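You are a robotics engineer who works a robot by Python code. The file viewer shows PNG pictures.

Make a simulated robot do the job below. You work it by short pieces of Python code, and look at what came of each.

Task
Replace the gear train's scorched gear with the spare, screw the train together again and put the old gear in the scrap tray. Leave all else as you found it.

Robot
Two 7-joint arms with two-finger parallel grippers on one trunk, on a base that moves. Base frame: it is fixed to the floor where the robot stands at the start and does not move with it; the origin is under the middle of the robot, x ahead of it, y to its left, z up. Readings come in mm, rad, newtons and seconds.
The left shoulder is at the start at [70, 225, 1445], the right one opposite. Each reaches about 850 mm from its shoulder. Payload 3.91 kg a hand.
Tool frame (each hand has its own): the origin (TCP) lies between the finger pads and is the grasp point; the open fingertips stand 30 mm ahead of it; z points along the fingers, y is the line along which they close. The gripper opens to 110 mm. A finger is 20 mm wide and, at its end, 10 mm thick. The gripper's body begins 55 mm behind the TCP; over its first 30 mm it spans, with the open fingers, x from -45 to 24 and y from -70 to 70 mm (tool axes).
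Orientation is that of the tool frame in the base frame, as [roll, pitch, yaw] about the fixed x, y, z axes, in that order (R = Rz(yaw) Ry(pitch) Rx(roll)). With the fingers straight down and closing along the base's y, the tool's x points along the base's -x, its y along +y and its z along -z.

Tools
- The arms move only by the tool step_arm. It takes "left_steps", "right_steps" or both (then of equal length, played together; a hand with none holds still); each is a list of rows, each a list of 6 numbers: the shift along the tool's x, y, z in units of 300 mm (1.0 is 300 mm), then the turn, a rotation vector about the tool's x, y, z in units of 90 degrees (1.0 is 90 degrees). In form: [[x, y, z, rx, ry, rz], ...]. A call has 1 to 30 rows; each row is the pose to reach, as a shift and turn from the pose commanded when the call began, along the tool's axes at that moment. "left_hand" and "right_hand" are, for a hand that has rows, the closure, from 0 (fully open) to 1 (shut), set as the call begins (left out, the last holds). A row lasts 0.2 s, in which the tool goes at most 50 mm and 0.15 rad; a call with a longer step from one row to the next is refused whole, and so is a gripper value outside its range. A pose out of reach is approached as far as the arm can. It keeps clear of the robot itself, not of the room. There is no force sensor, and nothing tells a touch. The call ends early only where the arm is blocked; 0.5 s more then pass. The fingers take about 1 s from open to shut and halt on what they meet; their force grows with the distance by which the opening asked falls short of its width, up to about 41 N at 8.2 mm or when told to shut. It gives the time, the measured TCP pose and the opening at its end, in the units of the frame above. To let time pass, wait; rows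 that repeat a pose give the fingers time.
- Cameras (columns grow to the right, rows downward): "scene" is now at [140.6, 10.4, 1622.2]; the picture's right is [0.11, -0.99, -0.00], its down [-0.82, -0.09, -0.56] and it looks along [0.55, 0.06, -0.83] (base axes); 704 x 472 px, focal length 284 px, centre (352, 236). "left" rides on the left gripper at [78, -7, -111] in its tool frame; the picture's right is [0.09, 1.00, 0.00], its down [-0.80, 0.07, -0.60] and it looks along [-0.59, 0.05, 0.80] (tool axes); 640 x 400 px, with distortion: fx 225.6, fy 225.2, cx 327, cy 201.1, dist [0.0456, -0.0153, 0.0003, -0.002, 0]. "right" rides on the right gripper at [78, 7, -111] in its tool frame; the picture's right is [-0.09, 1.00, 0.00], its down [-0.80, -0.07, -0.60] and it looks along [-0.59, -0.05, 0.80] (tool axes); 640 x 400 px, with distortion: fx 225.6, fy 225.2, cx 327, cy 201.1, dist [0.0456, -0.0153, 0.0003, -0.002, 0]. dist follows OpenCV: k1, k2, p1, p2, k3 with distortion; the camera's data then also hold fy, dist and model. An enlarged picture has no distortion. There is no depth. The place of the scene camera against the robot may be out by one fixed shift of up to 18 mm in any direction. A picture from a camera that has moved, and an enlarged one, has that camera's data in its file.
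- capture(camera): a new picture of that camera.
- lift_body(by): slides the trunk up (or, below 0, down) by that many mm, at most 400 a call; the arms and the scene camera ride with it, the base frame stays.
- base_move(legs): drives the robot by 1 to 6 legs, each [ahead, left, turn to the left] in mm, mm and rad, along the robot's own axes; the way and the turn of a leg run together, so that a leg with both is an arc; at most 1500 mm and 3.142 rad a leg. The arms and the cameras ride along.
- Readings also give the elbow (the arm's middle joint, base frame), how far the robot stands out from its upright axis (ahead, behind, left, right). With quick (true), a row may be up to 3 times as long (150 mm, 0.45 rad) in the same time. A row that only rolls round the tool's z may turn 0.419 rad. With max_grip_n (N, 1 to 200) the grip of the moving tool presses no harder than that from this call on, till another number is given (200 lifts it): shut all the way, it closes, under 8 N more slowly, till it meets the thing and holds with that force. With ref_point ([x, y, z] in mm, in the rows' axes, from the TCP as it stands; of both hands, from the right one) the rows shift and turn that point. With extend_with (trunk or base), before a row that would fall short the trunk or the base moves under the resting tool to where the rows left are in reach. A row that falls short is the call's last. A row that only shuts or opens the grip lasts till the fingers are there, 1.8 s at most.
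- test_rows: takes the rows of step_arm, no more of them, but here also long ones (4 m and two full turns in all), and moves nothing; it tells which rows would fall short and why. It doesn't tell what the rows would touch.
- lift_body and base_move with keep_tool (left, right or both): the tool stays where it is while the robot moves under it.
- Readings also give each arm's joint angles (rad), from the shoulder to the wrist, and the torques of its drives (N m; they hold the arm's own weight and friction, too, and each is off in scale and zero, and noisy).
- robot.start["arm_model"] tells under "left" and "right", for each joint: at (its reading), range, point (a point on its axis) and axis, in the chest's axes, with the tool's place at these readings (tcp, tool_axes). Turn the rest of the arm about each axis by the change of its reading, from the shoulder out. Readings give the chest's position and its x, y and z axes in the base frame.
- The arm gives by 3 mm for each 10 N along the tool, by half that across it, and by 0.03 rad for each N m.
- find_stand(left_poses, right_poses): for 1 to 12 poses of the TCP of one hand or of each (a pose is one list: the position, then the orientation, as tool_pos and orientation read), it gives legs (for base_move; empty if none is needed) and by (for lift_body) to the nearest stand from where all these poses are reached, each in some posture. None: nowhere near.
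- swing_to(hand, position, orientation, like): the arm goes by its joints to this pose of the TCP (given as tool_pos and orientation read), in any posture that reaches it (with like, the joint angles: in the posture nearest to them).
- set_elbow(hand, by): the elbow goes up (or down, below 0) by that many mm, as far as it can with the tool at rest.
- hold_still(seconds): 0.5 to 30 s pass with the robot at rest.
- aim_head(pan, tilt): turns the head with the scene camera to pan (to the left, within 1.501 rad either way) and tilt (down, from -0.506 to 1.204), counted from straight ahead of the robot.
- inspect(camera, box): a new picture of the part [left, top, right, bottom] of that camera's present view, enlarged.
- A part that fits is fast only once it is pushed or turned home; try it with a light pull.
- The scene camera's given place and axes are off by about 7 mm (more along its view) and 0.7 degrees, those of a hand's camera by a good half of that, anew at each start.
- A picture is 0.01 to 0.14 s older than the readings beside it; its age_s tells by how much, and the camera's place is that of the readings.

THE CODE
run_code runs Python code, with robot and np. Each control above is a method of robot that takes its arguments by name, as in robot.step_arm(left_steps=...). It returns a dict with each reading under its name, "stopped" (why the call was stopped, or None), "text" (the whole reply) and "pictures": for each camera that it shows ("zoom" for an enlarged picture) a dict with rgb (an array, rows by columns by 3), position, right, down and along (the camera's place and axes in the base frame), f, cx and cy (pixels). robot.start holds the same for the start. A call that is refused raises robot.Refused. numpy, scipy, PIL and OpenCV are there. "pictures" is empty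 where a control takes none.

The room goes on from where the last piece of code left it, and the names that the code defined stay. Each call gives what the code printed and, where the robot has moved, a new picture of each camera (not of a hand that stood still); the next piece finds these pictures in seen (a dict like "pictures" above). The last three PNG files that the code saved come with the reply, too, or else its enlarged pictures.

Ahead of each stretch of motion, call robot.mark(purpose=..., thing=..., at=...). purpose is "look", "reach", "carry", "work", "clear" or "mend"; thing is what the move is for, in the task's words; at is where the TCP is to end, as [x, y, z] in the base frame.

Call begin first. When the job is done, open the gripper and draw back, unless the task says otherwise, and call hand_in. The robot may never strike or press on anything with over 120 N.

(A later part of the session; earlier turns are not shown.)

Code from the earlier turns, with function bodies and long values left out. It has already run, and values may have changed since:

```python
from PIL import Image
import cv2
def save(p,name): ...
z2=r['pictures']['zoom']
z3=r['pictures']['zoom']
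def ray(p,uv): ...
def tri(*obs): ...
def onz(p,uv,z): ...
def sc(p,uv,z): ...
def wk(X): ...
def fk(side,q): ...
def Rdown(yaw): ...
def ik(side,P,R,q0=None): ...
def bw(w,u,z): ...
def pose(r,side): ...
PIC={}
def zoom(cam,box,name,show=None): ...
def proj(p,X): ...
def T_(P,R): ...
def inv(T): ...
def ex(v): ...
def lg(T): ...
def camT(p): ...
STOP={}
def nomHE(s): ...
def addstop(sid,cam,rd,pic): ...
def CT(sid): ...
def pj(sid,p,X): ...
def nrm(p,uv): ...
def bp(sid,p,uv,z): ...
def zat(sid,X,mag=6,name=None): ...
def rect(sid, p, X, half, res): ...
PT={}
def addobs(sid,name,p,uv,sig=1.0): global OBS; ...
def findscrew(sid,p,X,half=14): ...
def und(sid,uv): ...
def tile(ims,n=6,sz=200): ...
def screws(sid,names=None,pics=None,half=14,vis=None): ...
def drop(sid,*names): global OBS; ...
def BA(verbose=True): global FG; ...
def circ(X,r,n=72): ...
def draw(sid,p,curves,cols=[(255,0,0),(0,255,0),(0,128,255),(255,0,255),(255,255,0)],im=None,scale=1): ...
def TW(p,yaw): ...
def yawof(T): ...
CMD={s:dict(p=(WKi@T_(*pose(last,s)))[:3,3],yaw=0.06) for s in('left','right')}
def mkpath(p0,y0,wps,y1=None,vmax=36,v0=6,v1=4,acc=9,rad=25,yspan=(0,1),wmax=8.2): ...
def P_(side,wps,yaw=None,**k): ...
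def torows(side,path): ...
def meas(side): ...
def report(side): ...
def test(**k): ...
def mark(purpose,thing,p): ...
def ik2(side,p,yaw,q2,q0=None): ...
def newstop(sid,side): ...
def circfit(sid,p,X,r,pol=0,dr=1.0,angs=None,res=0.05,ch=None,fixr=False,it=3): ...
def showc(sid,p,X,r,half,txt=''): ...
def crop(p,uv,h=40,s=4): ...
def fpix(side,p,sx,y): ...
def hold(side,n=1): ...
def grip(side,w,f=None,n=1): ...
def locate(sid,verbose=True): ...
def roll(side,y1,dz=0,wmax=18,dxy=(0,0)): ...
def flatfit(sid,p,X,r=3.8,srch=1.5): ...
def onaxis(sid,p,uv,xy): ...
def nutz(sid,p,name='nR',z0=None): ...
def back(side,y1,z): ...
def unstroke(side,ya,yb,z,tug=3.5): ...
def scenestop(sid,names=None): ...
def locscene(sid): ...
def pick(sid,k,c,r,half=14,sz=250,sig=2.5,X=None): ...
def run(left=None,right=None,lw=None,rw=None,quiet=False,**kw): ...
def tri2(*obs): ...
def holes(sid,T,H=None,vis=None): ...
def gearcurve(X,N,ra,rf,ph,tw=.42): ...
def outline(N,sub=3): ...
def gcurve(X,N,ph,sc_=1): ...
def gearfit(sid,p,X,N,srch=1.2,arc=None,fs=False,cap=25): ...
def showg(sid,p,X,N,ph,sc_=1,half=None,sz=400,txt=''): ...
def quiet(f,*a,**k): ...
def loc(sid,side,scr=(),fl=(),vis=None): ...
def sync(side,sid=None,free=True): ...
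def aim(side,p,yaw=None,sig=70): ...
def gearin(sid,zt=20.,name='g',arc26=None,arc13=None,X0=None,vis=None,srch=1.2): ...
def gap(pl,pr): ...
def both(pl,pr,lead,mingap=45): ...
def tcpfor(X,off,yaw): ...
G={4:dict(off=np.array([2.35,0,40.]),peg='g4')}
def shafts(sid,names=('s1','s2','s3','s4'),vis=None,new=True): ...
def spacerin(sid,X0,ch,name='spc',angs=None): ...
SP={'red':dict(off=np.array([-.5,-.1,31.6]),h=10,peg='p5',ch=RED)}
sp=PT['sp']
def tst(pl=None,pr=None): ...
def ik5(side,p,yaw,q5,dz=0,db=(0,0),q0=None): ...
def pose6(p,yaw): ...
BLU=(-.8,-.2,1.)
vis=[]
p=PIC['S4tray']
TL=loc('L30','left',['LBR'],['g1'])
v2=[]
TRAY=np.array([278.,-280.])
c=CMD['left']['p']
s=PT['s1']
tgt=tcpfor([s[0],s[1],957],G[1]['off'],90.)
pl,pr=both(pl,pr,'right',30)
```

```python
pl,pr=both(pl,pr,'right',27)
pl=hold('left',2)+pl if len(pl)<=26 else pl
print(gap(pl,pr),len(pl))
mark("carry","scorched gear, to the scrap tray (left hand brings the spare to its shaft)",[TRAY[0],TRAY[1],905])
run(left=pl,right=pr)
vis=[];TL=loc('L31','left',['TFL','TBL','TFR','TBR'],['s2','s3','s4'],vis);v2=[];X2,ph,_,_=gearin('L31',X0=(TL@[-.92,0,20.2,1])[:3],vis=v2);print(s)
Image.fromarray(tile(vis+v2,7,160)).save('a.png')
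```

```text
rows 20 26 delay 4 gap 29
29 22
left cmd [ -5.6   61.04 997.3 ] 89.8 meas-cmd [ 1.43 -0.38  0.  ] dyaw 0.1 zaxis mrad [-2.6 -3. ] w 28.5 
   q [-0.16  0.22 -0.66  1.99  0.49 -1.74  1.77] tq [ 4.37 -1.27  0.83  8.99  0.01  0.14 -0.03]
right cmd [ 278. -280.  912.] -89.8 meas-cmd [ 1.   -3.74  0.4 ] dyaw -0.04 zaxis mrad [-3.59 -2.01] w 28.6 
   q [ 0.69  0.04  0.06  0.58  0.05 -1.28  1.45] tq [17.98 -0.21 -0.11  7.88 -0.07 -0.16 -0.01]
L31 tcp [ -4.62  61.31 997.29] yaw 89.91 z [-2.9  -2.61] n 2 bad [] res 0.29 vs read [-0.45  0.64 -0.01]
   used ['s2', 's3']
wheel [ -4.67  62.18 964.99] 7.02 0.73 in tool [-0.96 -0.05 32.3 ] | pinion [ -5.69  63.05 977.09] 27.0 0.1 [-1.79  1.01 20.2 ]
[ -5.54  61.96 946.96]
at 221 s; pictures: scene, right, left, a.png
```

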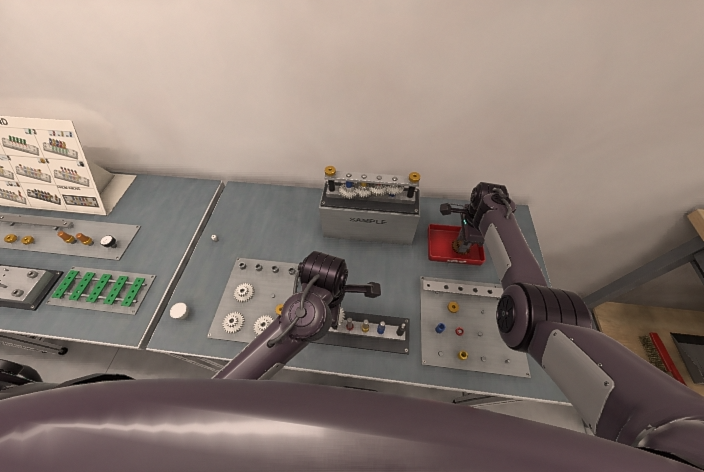

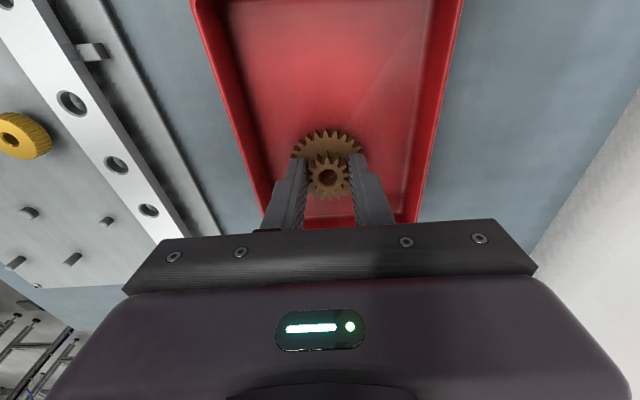

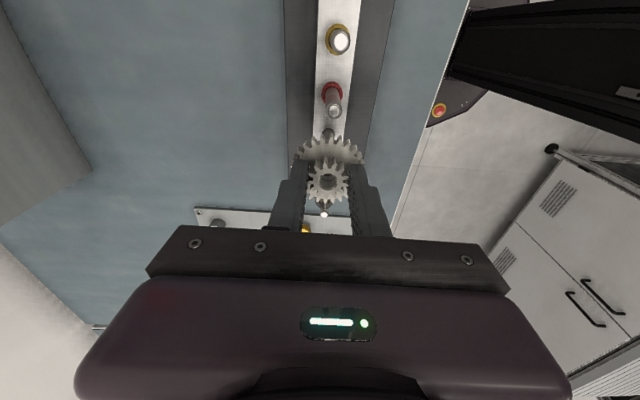

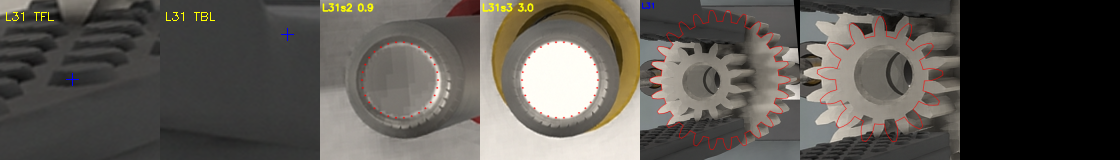

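```python
sync('left','L31');c=CMD['left']['p'];cr=CMD['right']['p']
mark("carry","spare gear, onto its shaft (right hand sets the old gear in the tray)",tcpfor([s[0],s[1],883.8],G[1]['off'],90.))
pl=P_('left',[[c[0]-.7,c[1],c[2]-5],[c[0]-.7,c[1],979]],vmax=4.5,v0=4,v1=4,acc=3,rad=2)
pr=P_('right',[[cr[0],cr[1],904.5]],vmax=3,v0=3,v1=2)
run(left=pl,right=pr)
TL=loc('L32','left',[],['s2','s3']);v2=[];X2,ph,_,_=gearin('L32',X0=(TL@[-.92,0,20.2,1])[:3],vis=v2)
newstop('R41','right');T=STOP['R41']['tool'];print(T[:3,3]);p=zat('R41',(T@[0,0,30,1])[:3],4)
Image.fromarray(np.hstack([PIC['L32g']['rgb'][:390],p['rgb'][:390]])).save('a.png')
```

```text
left cmd [ -5.32  61.31 979.  ] 89.8 meas-cmd [ 1.24 -0.36 -1.4 ] dyaw 0.05 zaxis mrad [-0.6 -3. ] w 28.5 
   q [-0.18  0.2  -0.64  1.94  0.49 -1.69  1.75] tq [ 3.73 -1.2   0.58  8.43  0.04  0.12 -0.03]
right cmd [ 278.  -280.   904.5] -89.8 meas-cmd [ 2.17 -4.71  0.4 ] dyaw -0.04 zaxis mrad [-1.59 -2.  ] w 28.6 
   q [ 0.72  0.04  0.06  0.52  0.04 -1.24  1.45] tq [16.6   0.18 -0.28  6.96 -0.02 -0.06 -0.01]
L32 tcp [ -5.25  61.7  977.97] yaw 89.83 z [-0.85 -2.95] n 2 bad [] res 0.26 vs read [-1.17  0.74  0.37]
   used ['s2', 's3']
wheel [ -5.15  62.54 945.67] 6.77 0.79 in tool [-0.95 -0.13 32.3 ] | pinion [ -3.92  63.76 957.77] 14.85 0.09 [-2.13 -1.34 20.2 ]
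[ 280.17 -284.71  904.9 ]
at 223 s; pictures: scene, right, left, a.png
```

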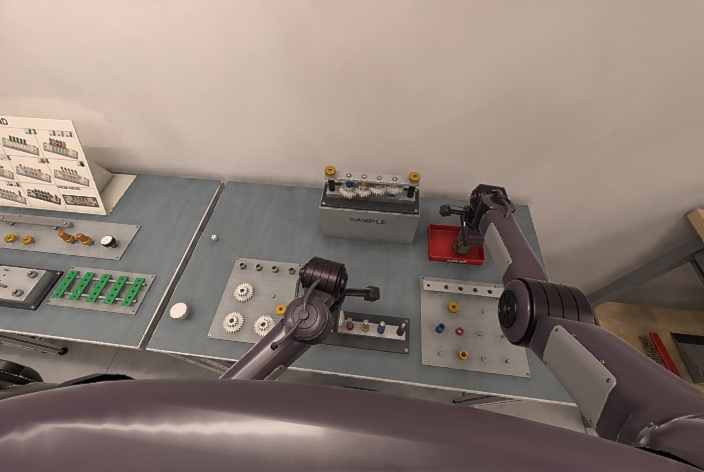

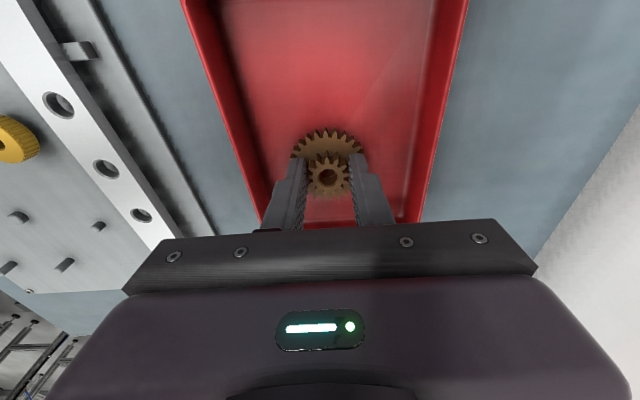

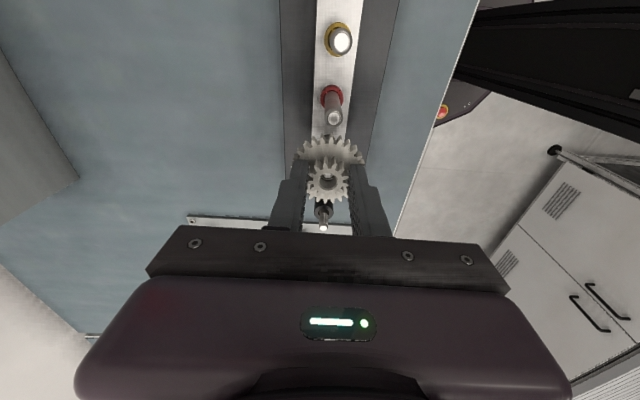

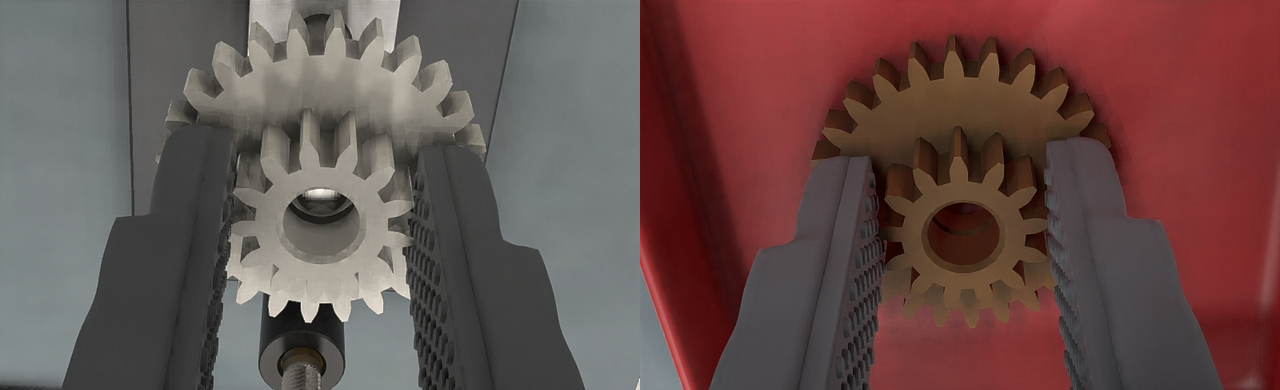

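```python
sync('left','L32',False);c=CMD['left']['p']
pl=P_('left',[[c[0]-.2,c[1]-.2,923.3]],vmax=8,v0=4,v1=2,acc=3)
run(left=pl,right=hold('right'),rw=38)
TL=loc('L33','left',['TFL','TBL'],['s1','s2','s3']);v2=[];X2,ph,_,_=gearin('L33',X0=(TL@[-.92,0,20.2,1])[:3],vis=v2)
newstop('R42','right');T=STOP['R42']['tool'];p=zat('R42',(T@[0,0,30,1])[:3],4)
Image.fromarray(np.hstack([PIC['L33g']['rgb'][:390],p['rgb'][:390]])).save('a.png')
```

```text
left cmd [ -5.45  61.5  923.3 ] 89.8 meas-cmd [ 0.22 -1.24  1.3 ] dyaw 0.05 zaxis mrad [-1.61 -5.  ] w 28.5 
   q [-0.22  0.12 -0.58  1.78  0.48 -1.52  1.68] tq [ 3.24 -2.24 -0.02  7.59 -0.05 -0.01 -0.09]
right cmd [ 278.  -280.   904.5] -89.8 meas-cmd [ 0.09 -1.9   0.1 ] dyaw -0.04 zaxis mrad [-1.59 -2.  ] w 37.7 
   q [ 0.7   0.03  0.06  0.54  0.05 -1.25  1.45] tq [18.38 -0.11 -0.44  7.21 -0.01 -0.11  0.03]
L33 tcp [ -5.49  60.57 924.88] yaw 89.86 z [-1.52 -4.69] n 3 bad ['s1'] res 0.51 vs read [-0.25  0.32  0.28]
   used ['s2', 's3']
wheel [ -5.4   61.41 892.57] 6.86 0.54 in tool [-0.99 -0.14 32.3 ] | pinion [ -5.55  61.35 904.67] 6.24 0.22 [-0.87  0.03 20.2 ]
at 225 s; pictures: scene, right, left, a.png
```

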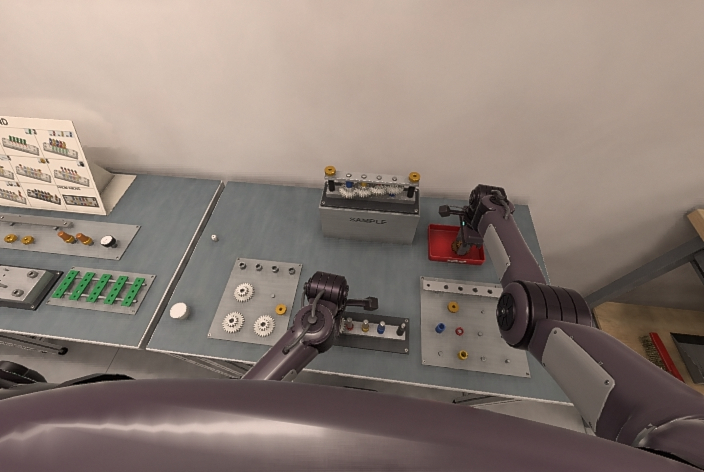

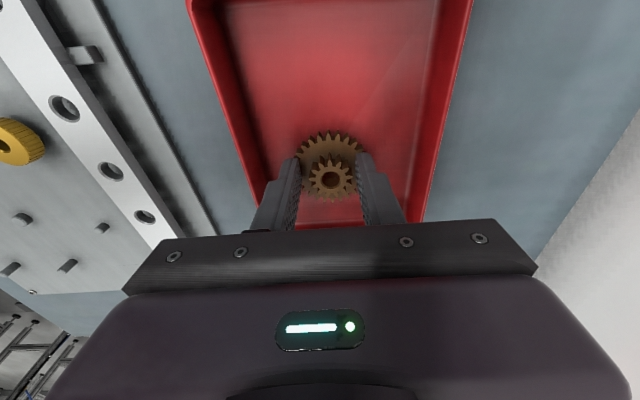

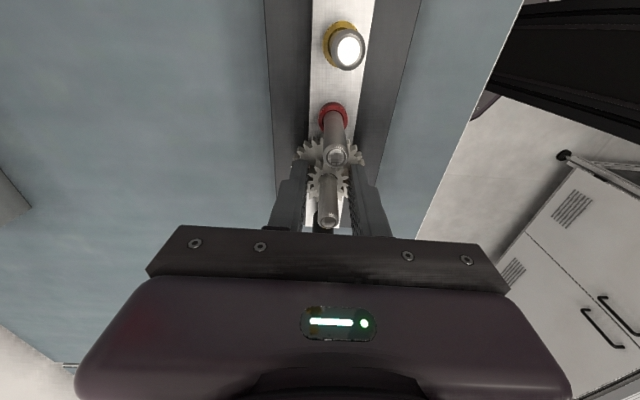

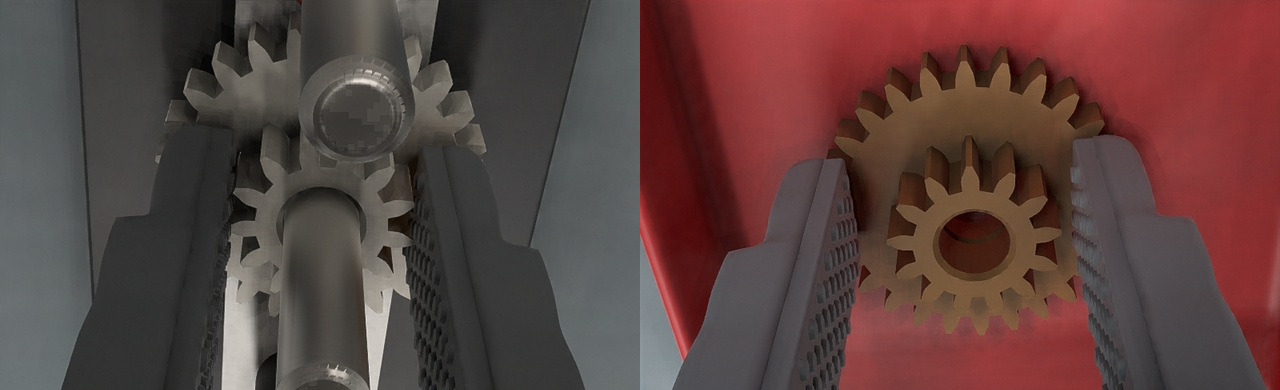

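```python
OLD=np.array([140.,-118.])
mark("mend","old gear: out of the tray until the train is screwed together",[OLD[0],OLD[1],903])
run(left=hold('left'),right=hold('right'),lw=44,rw=0,max_grip_n=28)
TL=loc('L34','left',[],['s2','s3']);v2=[];X2,ph,X1,ph1=gearin('L34',X0=[s[0],s[1],903.8],vis=v2)
newstop('R43','right');T=STOP['R43']['tool'];print(T[:3,3]);Xo,pho,_,_=gearin('R43',X0=(T@[-3.5,0,20.5,1])[:3],vis=v2,srch=2.4)
Image.fromarray(tile(v2,4,280)).save('a.png')
```

```text
left cmd [ -5.45  61.5  923.3 ] 89.8 meas-cmd [-0.02 -1.69  0.9 ] dyaw 0.51 zaxis mrad [-1.57 -5.01] w 43.9 
   q [-0.22  0.12 -0.58  1.78  0.48 -1.52  1.69] tq [ 3.97 -2.85  0.22  8.21 -0.08  0.11 -0.05]
right cmd [ 278.  -280.   904.5] -89.8 meas-cmd [ 0.39 -2.3   0.3 ] dyaw -0.04 zaxis mrad [-3.59 -0.01] w 28.6 
   q [ 0.71  0.03  0.07  0.54  0.05 -1.25  1.45] tq [17.23  0.58 -0.25  6.97 -0.06 -0.1   0.02]
L34 tcp [ -5.66  60.09 924.22] yaw 90.32 z [-1.5 -5.1] n 2 bad [] res 0.12 vs read [-0.19  0.28  0.02]
   used ['s2', 's3']
wheel [ -5.46  61.83 891.7 ] 7.43 0.6 in tool [-1.91 -0.26 32.51] | pinion [ -5.35  61.74 903.8 ] 7.9 0.29 [-1.75 -0.36 20.42]
[ 278.39 -282.3   904.8 ]
wheel [ 278.27 -286.11  872.2 ] 6.12 0.87 in tool [-3.81 -0.01 32.6 ] | pinion [ 278.22 -285.97  884.3 ] 6.25 0.4 [-3.67 -0.11 20.5 ]
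at 227 s; pictures: scene, right, left, a.png
```

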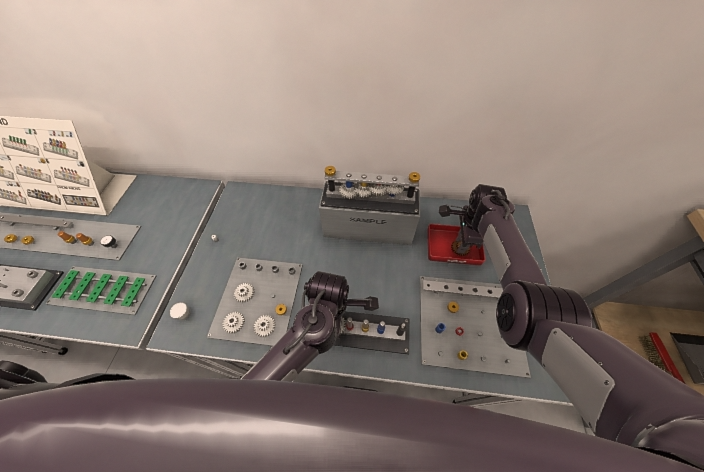

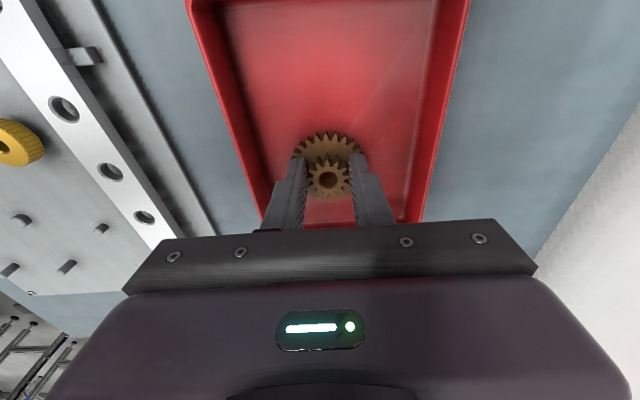

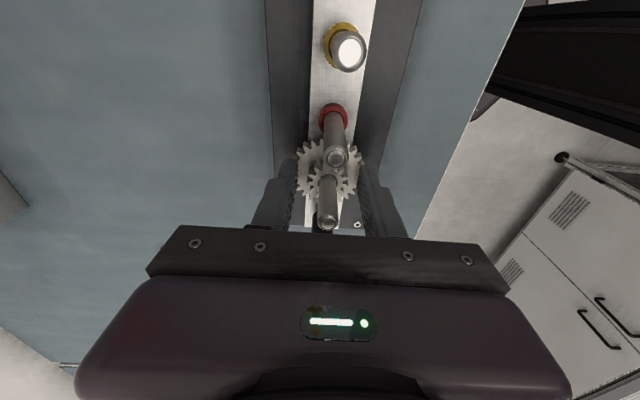

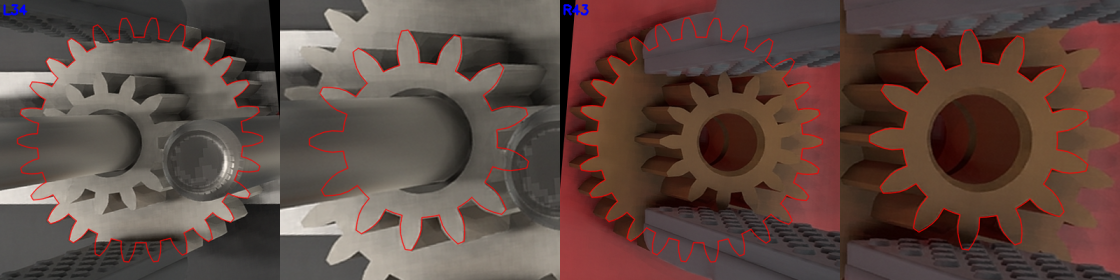

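```python
sync('left','L34');sync('right','R43',False);c=CMD['right']['p']
pr=P_('right',[[c[0],c[1],960],[190,-250,960],[OLD[0],OLD[1],955],[OLD[0],OLD[1],906]],rad=[15,35,28],v0=4,v1=3,acc=7)
c=CMD['left']['p'];g=G[2]['X'];t1=np.array([g[0],g[1]-.5,907.6])
pl=P_('left',[[c[0],c[1],1000],[t1[0],t1[1],1000],t1],rad=[20,45],v1=3)
pl,pr=both(pl,pr,'left',30)
run(left=pl,right=pr)
vis=[];TL=loc('L35','left',['LFR','LBR'],['g1'],vis);v2=[];gearin('L35',X0=np.r_[g[:2],886.6],vis=v2)
TR=loc('R44','right',['TBR','TFR','RBL','RFL'],[],vis)
Image.fromarray(tile(vis+v2,7,160)).save('a.png')
```

```text
rows 15 18 delay 0 gap 199
left cmd [-25.22 246.44 907.6 ] 89.8 meas-cmd [ 0.42  2.28 -0.4 ] dyaw 0.51 zaxis mrad [-1.57 -5.01] w 43.9 
   q [-0.4  -0.12  0.1   1.86  0.44 -1.43  1.  ] tq [ 2.91  0.57 -0.15  8.24 -0.05 -0.02 -0.04]
right cmd [ 140. -118.  906.] -89.8 meas-cmd [-1.1   0.96  0.7 ] dyaw -0.04 zaxis mrad [-3.59 -0.01] w 28.6 
   q [ 0.16 -0.06 -0.3   1.3   0.08 -1.47  1.8 ] tq [11.52 -4.65  0.01  7.98 -0.12 -0.06 -0.01]
L35 tcp [-25.95 248.28 907.1 ] yaw 90.34 z [-2.18 -5.45] n 3 bad [] res 0.23 vs read [-1.15 -0.44 -0.1 ]
   used ['LFR', 'LBR', 'g1']
wheel [-25.2  247.01 874.5 ] 6.76 0.93 in tool [ 1.1  -0.82 32.6 ] | pinion [-25.27 247.02 886.6 ] 6.31 0.45 [ 1.15 -0.72 20.5 ]
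R44 tcp [ 139.15 -117.55  906.72] yaw -89.8 z [-3.45 -0.24] n 2 bad [] res 0.07 vs read [ 0.26 -0.51  0.02]
   used ['TBR', 'RFL']
at 231 s; pictures: scene, right, left, a.png
```

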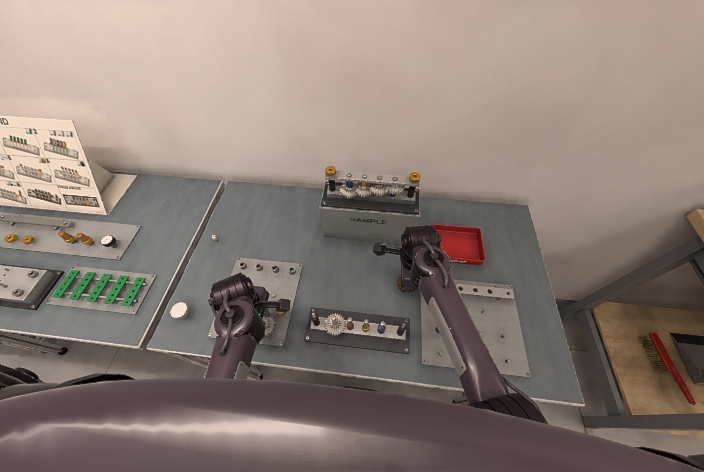

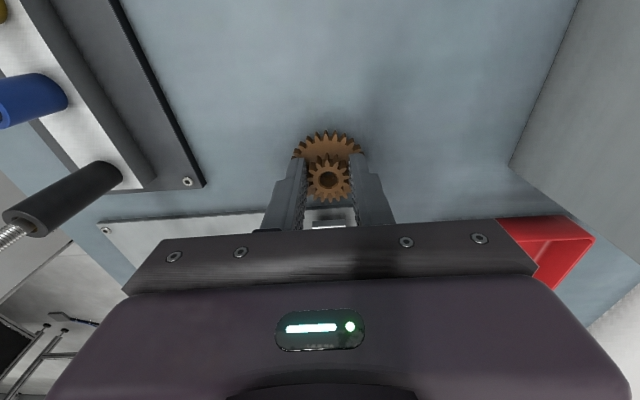

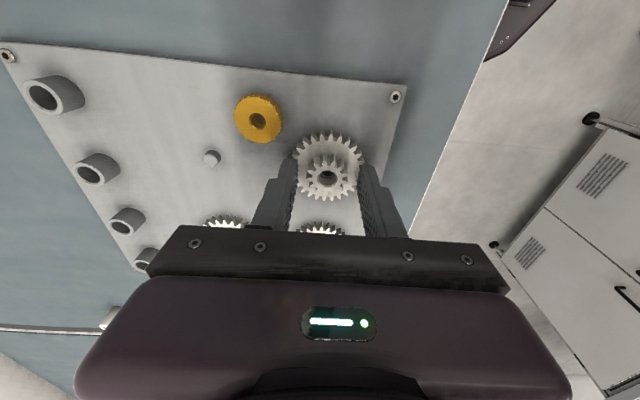

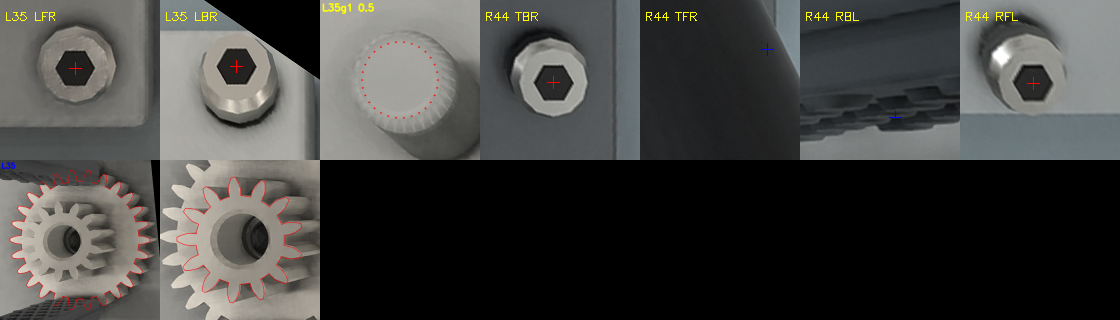

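```python
sync('left','L35');sync('right','R44');c=CMD['right']['p']
run(right=P_('right',[[c[0],c[1],901.8]],vmax=2.5,v0=2.5,v1=1.5))
TR=loc('R45','right',['TBR','RFL'],[])
run(left=hold('left'),right=hold('right'),lw=0,rw=40,max_grip_n=28)
TR=loc('R46','right',['TBR','RFL'],[]);v2=[];Xo,pho,_,_=gearin('R46',X0=[139,-121.3,882.5],vis=v2,srch=2.0)
TL=loc('L36','left',['LFR','LBR'],['g1']);X2,ph,_,_=gearin('L36',X0=np.r_[g[:2],886.6],vis=v2)
def trainlook(sid,levels,names=('TFR','TFL','TBR','RFL','RFR','RBL','LBR')):
    scenestop(sid);quiet(screws,sid,names,half=8);quiet(locscene,sid);p=zat(sid,[-5,2,910],name=sid+'train');out=[]
    for i in levels:
        s_=PT[f's{i}'];X,ph,_,q=gearfit(sid,p,np.r_[s_[:2],881.8+10*i],26,1.2,arc=(180,70));z,e=onaxis(sid,p,pj(sid,p,X)[0],s_)
        print('gear',i,X,'phase',round(ph,2),'q',round(q,2),'z',round(z,2));out.append(showg(sid,p,X,26,ph))
    return p,out
p,o_=trainlook('S5',[1]);Image.fromarray(tile(v2[::2]+o_,3,280)).save('a.png');save(p,'b.png')
```

```text
right cmd [ 139.15 -117.55  901.8 ] -89.8 meas-cmd [ 1.55  1.32 -0.4 ] dyaw -0.04 zaxis mrad [-3.59 -0.01] w 28.6 
   q [ 0.16 -0.06 -0.3   1.28  0.08 -1.46  1.8 ] tq [11.26 -4.58 -0.23  8.11 -0.03  0.    0.04]
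R45 tcp [ 139.81 -116.88  901.95] yaw -89.77 z [-3.8   0.07] n 2 bad [] res 0.35 vs read [-0.89 -0.65  0.55]
   used ['TBR', 'RFL']
left cmd [-25.95 248.28 907.1 ] 89.8 meas-cmd [1.21 0.63 0.6 ] dyaw 0.56 zaxis mrad [-5.56 -5.04] w 28.5 
   q [-0.4  -0.11  0.1   1.86  0.44 -1.44  1.  ] tq [ 2.41  0.55 -0.41  8.52 -0.09  0.04 -0.05]
right cmd [ 139.15 -117.55  901.8 ] -89.8 meas-cmd [0.59 1.93 0.2 ] dyaw -0.04 zaxis mrad [-3.59 -0.01] w 39.4 
   q [ 0.16 -0.06 -0.31  1.29  0.09 -1.46  1.8 ] tq [10.76 -4.01 -0.14  8.22 -0.08 -0.07  0.  ]
R46 tcp [ 139.24 -116.4   902.47] yaw -89.77 z [-3.79 -0.  ] n 2 bad [] res 0.31 vs read [-0.49 -0.77  0.47]
   used ['TBR', 'RFL']
wheel [ 138.95 -119.53  870.4 ] 6.12 0.66 in tool [-3.13 -0.18 32.07] | pinion [ 139.   -119.09  882.5 ] 6.21 0.5 [-2.69 -0.18 19.97]
L36 tcp [-25.78 248.45 907.59] yaw 90.34 z [-5.51 -5.73] n 3 bad [] res 0.19 vs read [-1.03 -0.47 -0.11]
   used ['LFR', 'LBR', 'g1']
wheel [-25.88 247.25 874.5 ] 6.82 0.88 in tool [ 1.01 -0.07 33.1 ] | pinion [-26.09 247.36 886.6 ] 5.69 0.21 [ 0.96  0.2  21.  ]
gear 1 [ -5.38  61.62 891.8 ] phase 7.32 q 0.92 z 891.91
at 234 s; pictures: scene, right, left, a.png, b.png
```

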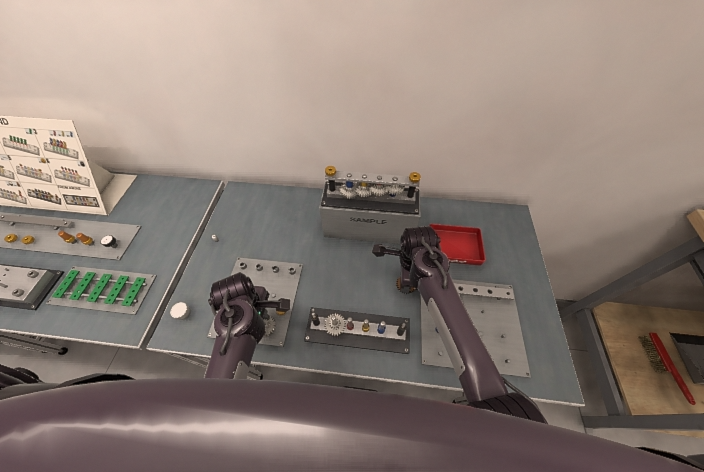

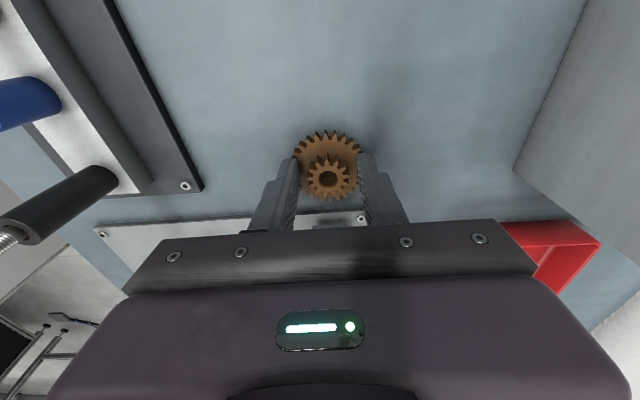

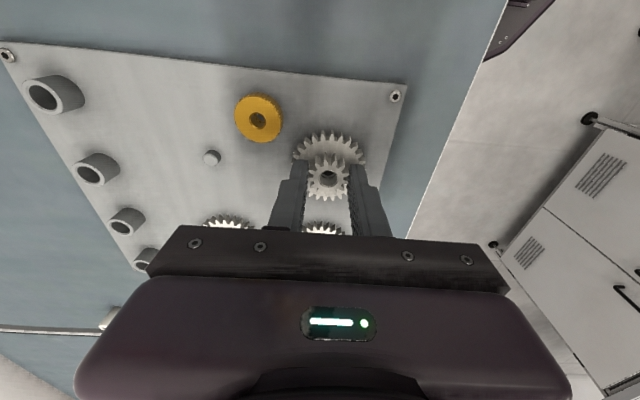

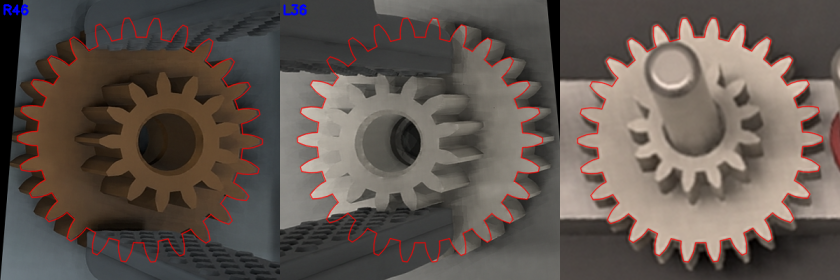

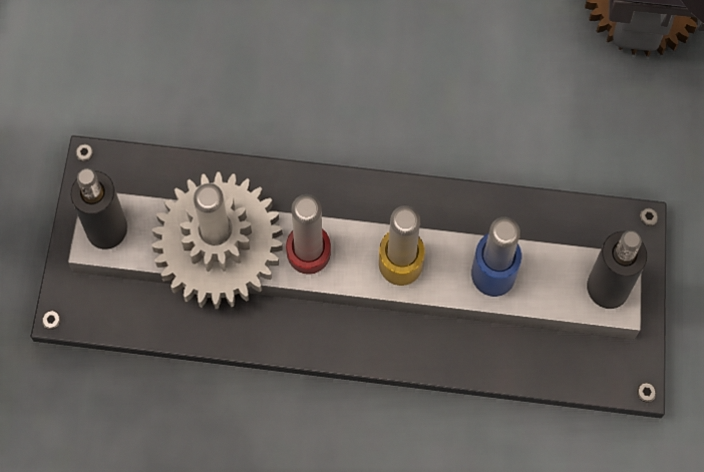

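```python
OLD=np.array([139.0,-119.6])
G[2]['off']=np.array([1.0,-.07,41.1])
sync('left','L36');sync('right','R46');c=CMD['left']['p'];s=PT['s2']
tgt=aim('left',tcpfor([s[0],s[1],957],G[2]['off'],90.3));print(tgt)
pl=P_('left',[[c[0],c[1],1024],[tgt[0],tgt[1],1024],tgt],89.85,rad=[45,18],v0=3,v1=3,acc=7)
c=CMD['right']['p'];b=SP['blue']['X'];t2=aim('right',[b[0],b[1],911.5])
pr=P_('right',[[c[0],c[1],955],[t2[0],t2[1],955],t2],-45,rad=[22,20],v1=3,yspan=(16,-25))
pl,pr=both(pl,pr,'right',30)
mark("carry","second gear, onto its shaft (right hand reaches for the blue spacer)",tcpfor([s[0],s[1],893.8],G[2]['off'],90.3))
run(left=pl,right=pr)
vis=[];TL=loc('L37','left',[],['s3','s4'],vis);v2=[];X2,ph,_,_=gearin('L37',X0=(TL@[1.0,0,21,1])[:3],vis=v2);print(s)
TR=loc('R47','right',['RFL','RBL','TFR','TBR','RFR'],[],vis);X,o,im=spacerin('R47',b,BLU)
Image.fromarray(tile(vis+v2[:1],8,150)).save('a.png')
```

```text
[ -6.16  24.54 998.02]
rows 16 14 delay 0 gap 61
left cmd [ -6.16  24.54 998.02] 89.8 meas-cmd [-0.21 -0.8  -0.22] dyaw 0.4 zaxis mrad [ 1.6  -0.99] w 28.5 
   q [-0.09  0.19 -0.76  1.93  0.45 -1.75  1.9 ] tq [ 4.91 -2.46  0.85  8.25 -0.05  0.06  0.02]
right cmd [  19.44 -208.29  911.19] -45.0 meas-cmd [ 0.55 -0.25 -0.69] dyaw -0.04 zaxis mrad [ 0.28 -5.37] w 39.4 
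   q [-0.28  0.06 -0.09  1.77 -0.28 -1.48  1.16] tq [ 5.19 -1.37  0.04  8.05 -0.06 -0.08  0.03]
L37 tcp [ -5.93  23.88 997.89] yaw 90.29 z [ 1.9  -0.91] n 2 bad [] res 0.25 vs read [0.44 0.14 0.09]
   used ['s3', 's4']
wheel [ -5.83  22.78 964.79] 6.98 0.87 in tool [ 1.07 -0.03 33.1 ] | pinion [ -5.72  22.74 976.89] 7.7 0.3 [ 1.12 -0.17 21.  ]
[ -5.45  22.41 946.97]
R47 tcp [  18.97 -209.83  911.38] yaw -45.95 z [ 0.96 -5.35] n 2 bad [] res 0.09 vs read [-1.02 -1.3   0.88]
   used ['RFL', 'RBL']
spacer [  18.32 -209.37  895.9 ] 8.47 0.69 in tool [ 0.85 -0.09 15.48]
at 238 s; pictures: scene, right, left, a.png
```

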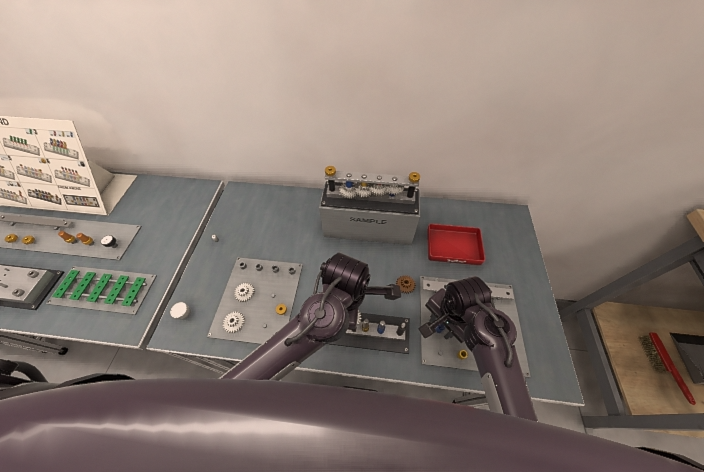

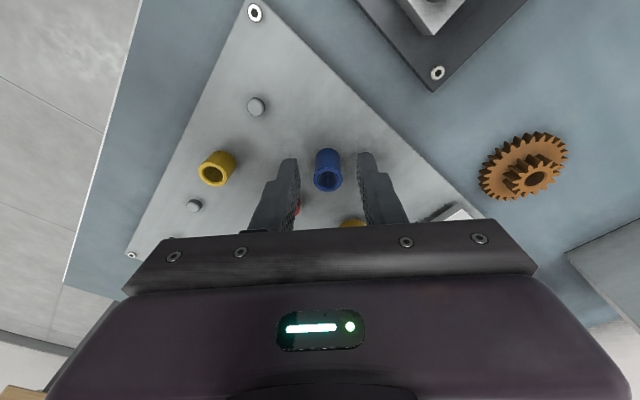

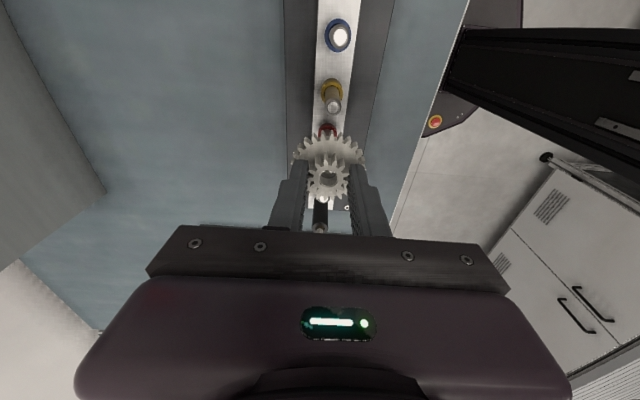

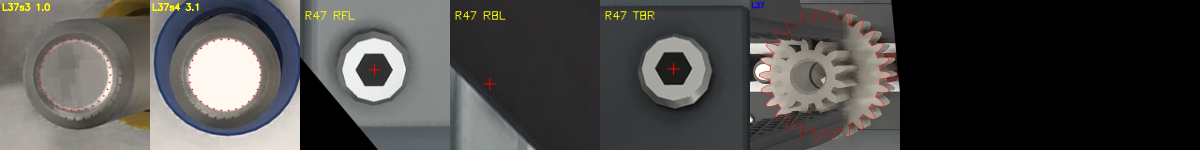

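```python
drop('R47','RBL');STOP['R47']['tool']=STOP['R47']['read'].copy();screws('R47',['RFL','TBR','RFR'],half=8);locate('R47');X,o,im=spacerin('R47',b,BLU)
sync('left','L37');c=CMD['left']['p']
def seg(side,*legs):
    """legs: (target, speed) joined without a halt"""
    sv=dict(CMD[side]);out=[]
    for i,(t_,v,v0,v1) in enumerate(legs):
        out+=P_(side,[t_],vmax=v,v0=v0,v1=v1,acc=3);CMD[side]=dict(p=out[-1][0],yaw=out[-1][1])
    CMD[side]=sv;return out
x,y=c[0]+.2,c[1]
run(left=seg('left',([x,y,981],4.5,4,4.5),([x,y,948],8,4.5,3),([x,y,941.3],2.5,2.5,2)))
TL=loc('L38','left',[],['s3','s4']);v2=[];X2,ph,_,_=gearin('L38',X0=(TL@[1.0,0,21,1])[:3],vis=v2);save(PIC['L38g'],'a.png')
```

```text
R47 [('RFL', [0.5, 0.1]), ('TBR', [0.7, 0.1])]
R47 tcp [  19.44 -208.63  910.33] yaw -45.03 z [-0.08 -5.63] n 2 bad [] res 0.05 vs read [-0.55 -0.1  -0.17]
spacer [  19.09 -208.58  895.9 ] 9.43 1.0 in tool [ 0.33 -0.15 14.43]
left cmd [ -5.73  23.88 941.3 ] 89.8 meas-cmd [ 0.2  -1.86  0.1 ] dyaw 0.4 zaxis mrad [1.59 1.01] w 28.5 
   q [-0.14  0.13 -0.7   1.77  0.45 -1.58  1.84] tq [ 4.18 -3.52  0.26  8.6  -0.04  0.13  0.  ]
L38 tcp [ -5.56  23.54 941.77] yaw 90.28 z [1.59 0.8 ] n 2 bad [] res 0.38 vs read [-0.03  1.52  0.37]
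   used ['s3', 's4']
wheel [ -5.56  22.45 908.67] 7.01 0.57 in tool [ 1.11  0.05 33.1 ] | pinion [ -4.91  21.45 920.77] 19.71 0.11 [ 2.11 -0.61 21.  ]
at 241 s; pictures: scene, left, a.png
```

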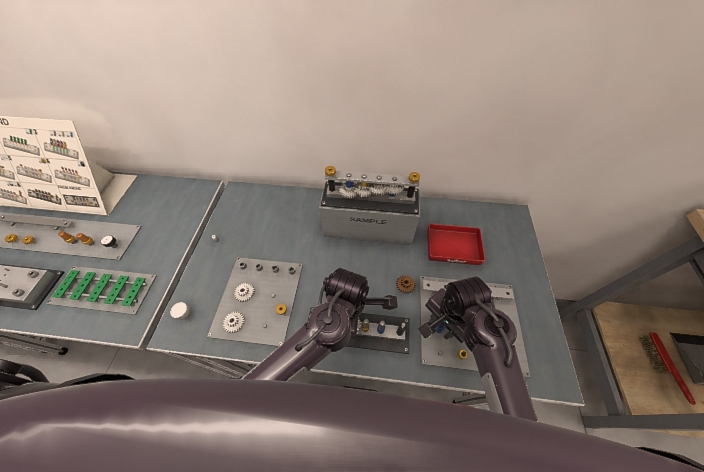

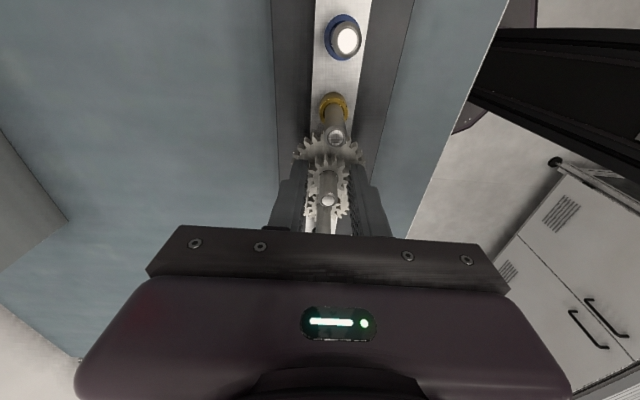

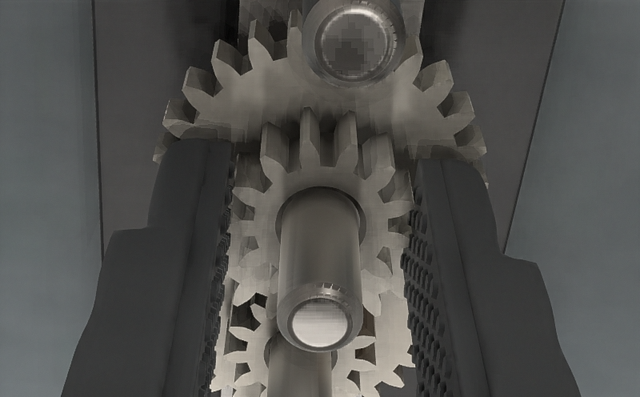

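```python
sync('left','L38',False);c=CMD['left']['p']
run(left=P_('left',[[c[0],c[1],934.0]],vmax=3,v0=3,v1=1.5))
TL=loc('L39','left',[],['s3','s4']);assert TL[2,3]<936
run(left=hold('left'),right=hold('right'),lw=44,rw=0,max_grip_n=22)
TL=loc('L40','left',[],['s3','s4']);v2=[];X2,ph,_,_=gearin('L40',X0=[s[0],s[1],913.8],vis=v2)
TR=loc('R48','right',['RFL','TBR'],[]);X,o,im=spacerin('R48',b,BLU);SP['blue']['off']=np.array([o[0],-.1,o[2]+30])
sync('left','L40');sync('right','R48')
c=CMD['left']['p'];g=G[3]['X'];t1=aim('left',[g[0],g[1]+.5,907.2]);print(t1)
pl=P_('left',[[c[0],c[1],1000],[t1[0],t1[1],1000],t1],rad=[20,45],v1=3)
c=CMD['right']['p'];s=PT['s1'];tgt=aim('right',tcpfor([s[0],s[1],956],SP['blue']['off'],-89.8),-89.8)
pr=P_('right',[[c[0],c[1],1026],[tgt[0],tgt[1],1026],tgt],-89.8,rad=[45,18],v0=3,v1=3,acc=7,yspan=(100,-30))
pl,pr=both(pl,pr,'left',30)
mark("carry","blue spacer, onto shaft 1 (left hand reaches for the third gear)",tcpfor([s[0],s[1],903.8],SP['blue']['off'],-89.8))
run(left=pl,right=pr)
vis=[];TL=loc('L41','left',['LBL','LFL'],['g1','g3'],vis);v2=[];gearin('L41',X0=np.r_[g[:2],886.6],vis=v2)
TR=loc('R49','right',['TFL','TBL'],['s2'],vis);X,o,im=spacerin('R49',(TR@np.r_[SP['blue']['off']-[0,0,30],1])[:3],BLU);print(s)
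Image.fromarray(tile(vis+v2[:1],8,150)).save('a.png');Image.fromarray(im).save('b.png')
```

```text
left cmd [ -5.56  23.54 934.  ] 89.8 meas-cmd [-0.09 -0.54 -0.1 ] dyaw 0.4 zaxis mrad [ 1.6  -0.99] w 28.5 
   q [-0.15  0.12 -0.7   1.75  0.45 -1.56  1.83] tq [ 4.49 -3.72 -0.66  7.51 -0.04  0.14 -0.01]
L39 tcp [ -5.66  23.32 934.71] yaw 90.3 z [ 1.6  -1.29] n 2 bad [] res 0.59 vs read [-0.    0.32  0.81]
   used ['s3', 's4']
left cmd [ -5.56  23.54 934.  ] 89.8 meas-cmd [ 0.27 -0.02 -0.8 ] dyaw 0.4 zaxis mrad [ 1.6  -0.99] w 43.5 
   q [-0.15  0.12 -0.69  1.75  0.45 -1.56  1.83] tq [ 4.82 -3.59  0.28  8.14 -0.03  0.03 -0.06]
right cmd [  19.44 -208.29  911.19] -45.0 meas-cmd [ 0.87  0.49 -0.89] dyaw -0.04 zaxis mrad [-3.25 -4.66] w 18.0 
   q [-0.28  0.05 -0.08  1.77 -0.28 -1.49  1.16] tq [ 4.48 -0.95  0.37  7.28 -0.06 -0.13  0.  ]
L40 tcp [ -5.75  23.41 933.98] yaw 90.28 z [ 1.68 -1.21] n 2 bad [] res 0.62 vs read [-0.46 -0.11  0.78]
   used ['s3', 's4']
wheel [ -5.28  22.1  901.7 ] 6.84 0.6 in tool [ 1.27 -0.41 32.28] | pinion [ -5.14  21.95 913.8 ] 7.52 0.21 [ 1.44 -0.57 20.18]
R48 tcp [  20.03 -208.05  910.61] yaw -45.04 z [-3.61 -4.54] n 2 bad [] res 0.11 vs read [-0.28 -0.25  0.31]
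   used ['RFL', 'TBR']
spacer [  19.59 -207.88  895.9 ] 9.43 0.95 in tool [ 0.44 -0.12 14.71]
[ 59.36 331.57 907.74]
rows 20 18 delay 1 gap 41
left cmd [ 59.36 331.57 907.74] 89.8 meas-cmd [-1.15 -1.05 -1.04] dyaw 0.4 zaxis mrad [ 1.6  -0.99] w 43.5 
   q [-0.07 -0.05  0.33  1.59  0.3  -1.49  0.95] tq [ 7.19  3.89  0.24  8.34 -0.11  0.15 -0.04]
right cmd [  -4.64   62.63 1001.12] -89.8 meas-cmd [-1.58 -0.42  0.08] dyaw -0.1 zaxis mrad [ 0.6 -4. ] w 18.0 
   q [ 0.07 -0.05 -0.89  1.67  0.09 -1.75  2.38] tq [ 6.97 -7.98 -0.17  8.06 -0.04 -0.08  0.04]
L41 tcp [ 58.13 330.13 907.35] yaw 90.34 z [ 2.92 -0.96] n 4 bad [] res 0.52 vs read [-0.07 -0.39  0.65]
   used ['LBL', 'LFL', 'g1', 'g3']
wheel [ 58.82 331.31 874.5 ] 6.8 0.96 in tool [-1.21 -0.59 32.85] | pinion [ 58.79 331.25 886.6 ] 6.86 0.19 [-1.13 -0.6  20.75]
R49 tcp [  -5.41   61.29 1001.23] yaw -89.87 z [ 0.84 -5.04] n 3 bad [] res 0.08 vs read [ 0.81 -0.93  0.03]
   used ['TFL', 'TBL', 's2']
spacer [ -5.48  61.65 986.52] 9.44 0.81 in tool [ 0.44 -0.08 14.71]
[ -5.54  61.96 946.96]
at 249 s; pictures: scene, right, left, a.png, b.png
```

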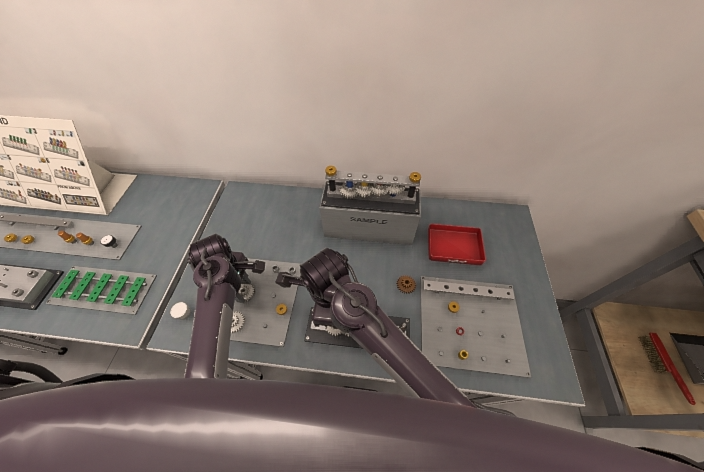

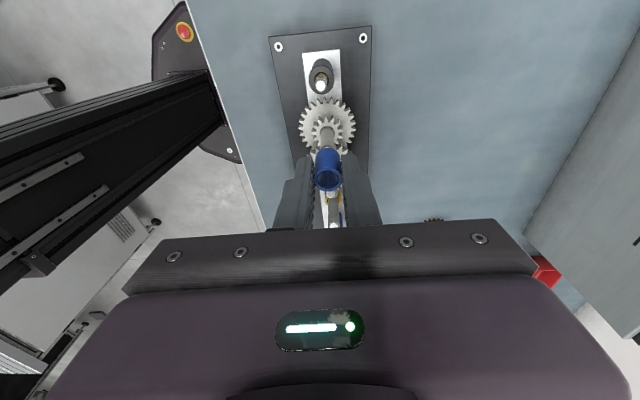

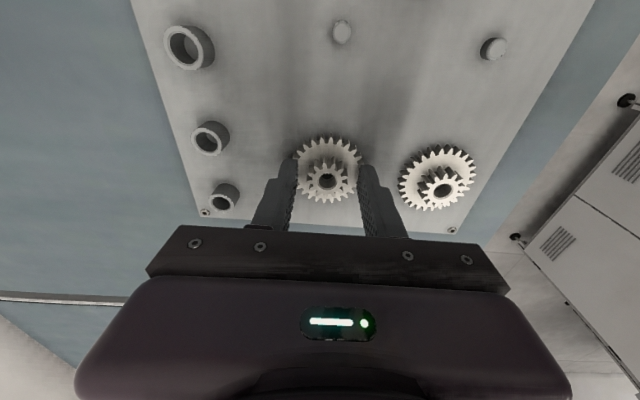

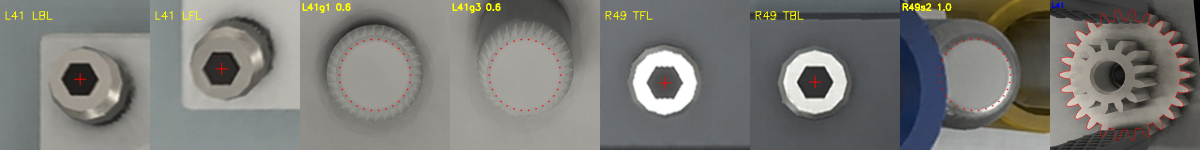

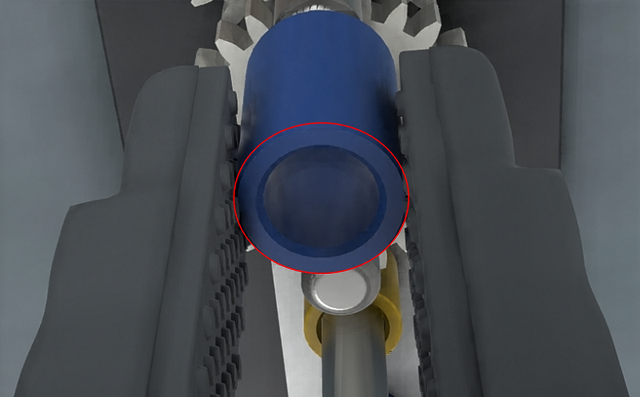

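```python
sync('left','L41');sync('right','R49');c=CMD['right']['p'];x,y=c[0],c[1]+.1
run(right=seg('right',([x,y,985],4.5,4,4.5),([x,y,947.7],8,4.5,2)))
TR=loc('R50','right',['TFL','TBL'],[]);X,o,im=spacerin('R50',(TR@np.r_[SP['blue']['off']-[0,0,30],1])[:3],BLU)
assert TR[2,3]<949.8 and abs(o[0]-.44)<.6
run(left=hold('left'),right=hold('right'),lw=0,rw=38,max_grip_n=28)
TL=loc('L42','left',['LBL','LFL'],['g1','g3']);v2=[];X2,ph,_,_=gearin('L42',X0=np.r_[g[:2],886.6],vis=v2)
o=(inv(TL)@np.r_[X2,1])[:3];G[3]['off']=o+[0,0,8]
TR=loc('R51','right',['TFL','TBL'],['s1']);X,o,im=spacerin('R51',[s[0],s[1],933.7],BLU)
Image.fromarray(np.hstack([cv2.resize(v2[0],(397,397)),im])).save('a.png')
```

```text
right cmd [ -5.41  61.39 947.7 ] -89.8 meas-cmd [-0.17  1.89  1.3 ] dyaw -0.1 zaxis mrad [ 0.6 -4. ] w 18.0 
   q [ 0.06 -0.06 -0.89  1.52  0.1  -1.6   2.36] tq [ 6.18 -7.3   0.52  6.74 -0.09  0.13 -0.04]
R50 tcp [ -4.54  62.05 948.5 ] yaw -89.92 z [ 1.36 -5.13] n 2 bad [] res 0.2 vs read [ 1.04 -1.22 -0.5 ]
   used ['TFL', 'TBL']
spacer [ -4.58  62.32 933.79] 9.45 0.62 in tool [ 0.35 -0.06 14.71]
left cmd [ 58.13 330.13 907.35] 89.8 meas-cmd [ 0.51  0.47 -0.65] dyaw 0.46 zaxis mrad [-3.61  2.98] w 28.4 
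   q [-0.07 -0.04  0.32  1.58  0.3  -1.5   0.96] tq [ 6.73  2.79 -0.28  8.08 -0.09 -0.09 -0.02]
right cmd [ -5.41  61.39 947.7 ] -89.8 meas-cmd [ 1.45  0.36 -0.9 ] dyaw -0.1 zaxis mrad [ 0.6 -4. ] w 38.0 
   q [ 0.06 -0.06 -0.89  1.52  0.1  -1.6   2.36] tq [ 7.02 -8.54 -0.08  7.88 -0.08 -0.06  0.01]
L42 tcp [ 58.4  330.13 907.14] yaw 90.36 z [-3.11  2.79] n 4 bad [] res 0.47 vs read [-0.24 -0.47  0.44]
   used ['LBL', 'LFL', 'g1', 'g3']
wheel [ 58.41 331.25 874.5 ] 6.79 0.94 in tool [-1.03 -0.11 32.64] | pinion [ 57.93 332.4  886.6 ] 0.07 0.07 [-2.22  0.39 20.55]
R51 tcp [ -4.18  61.81 946.53] yaw -89.87 z [-1.52 -4.19] n 3 bad [] res 0.27 vs read [-0.23  0.07 -0.27]
   used ['TFL', 'TBL', 's1']
spacer [ -5.31  61.95 933.7 ] 9.22 0.77 in tool [ 0.19 -1.11 12.83]
at 253 s; pictures: scene, right, left, a.png
```

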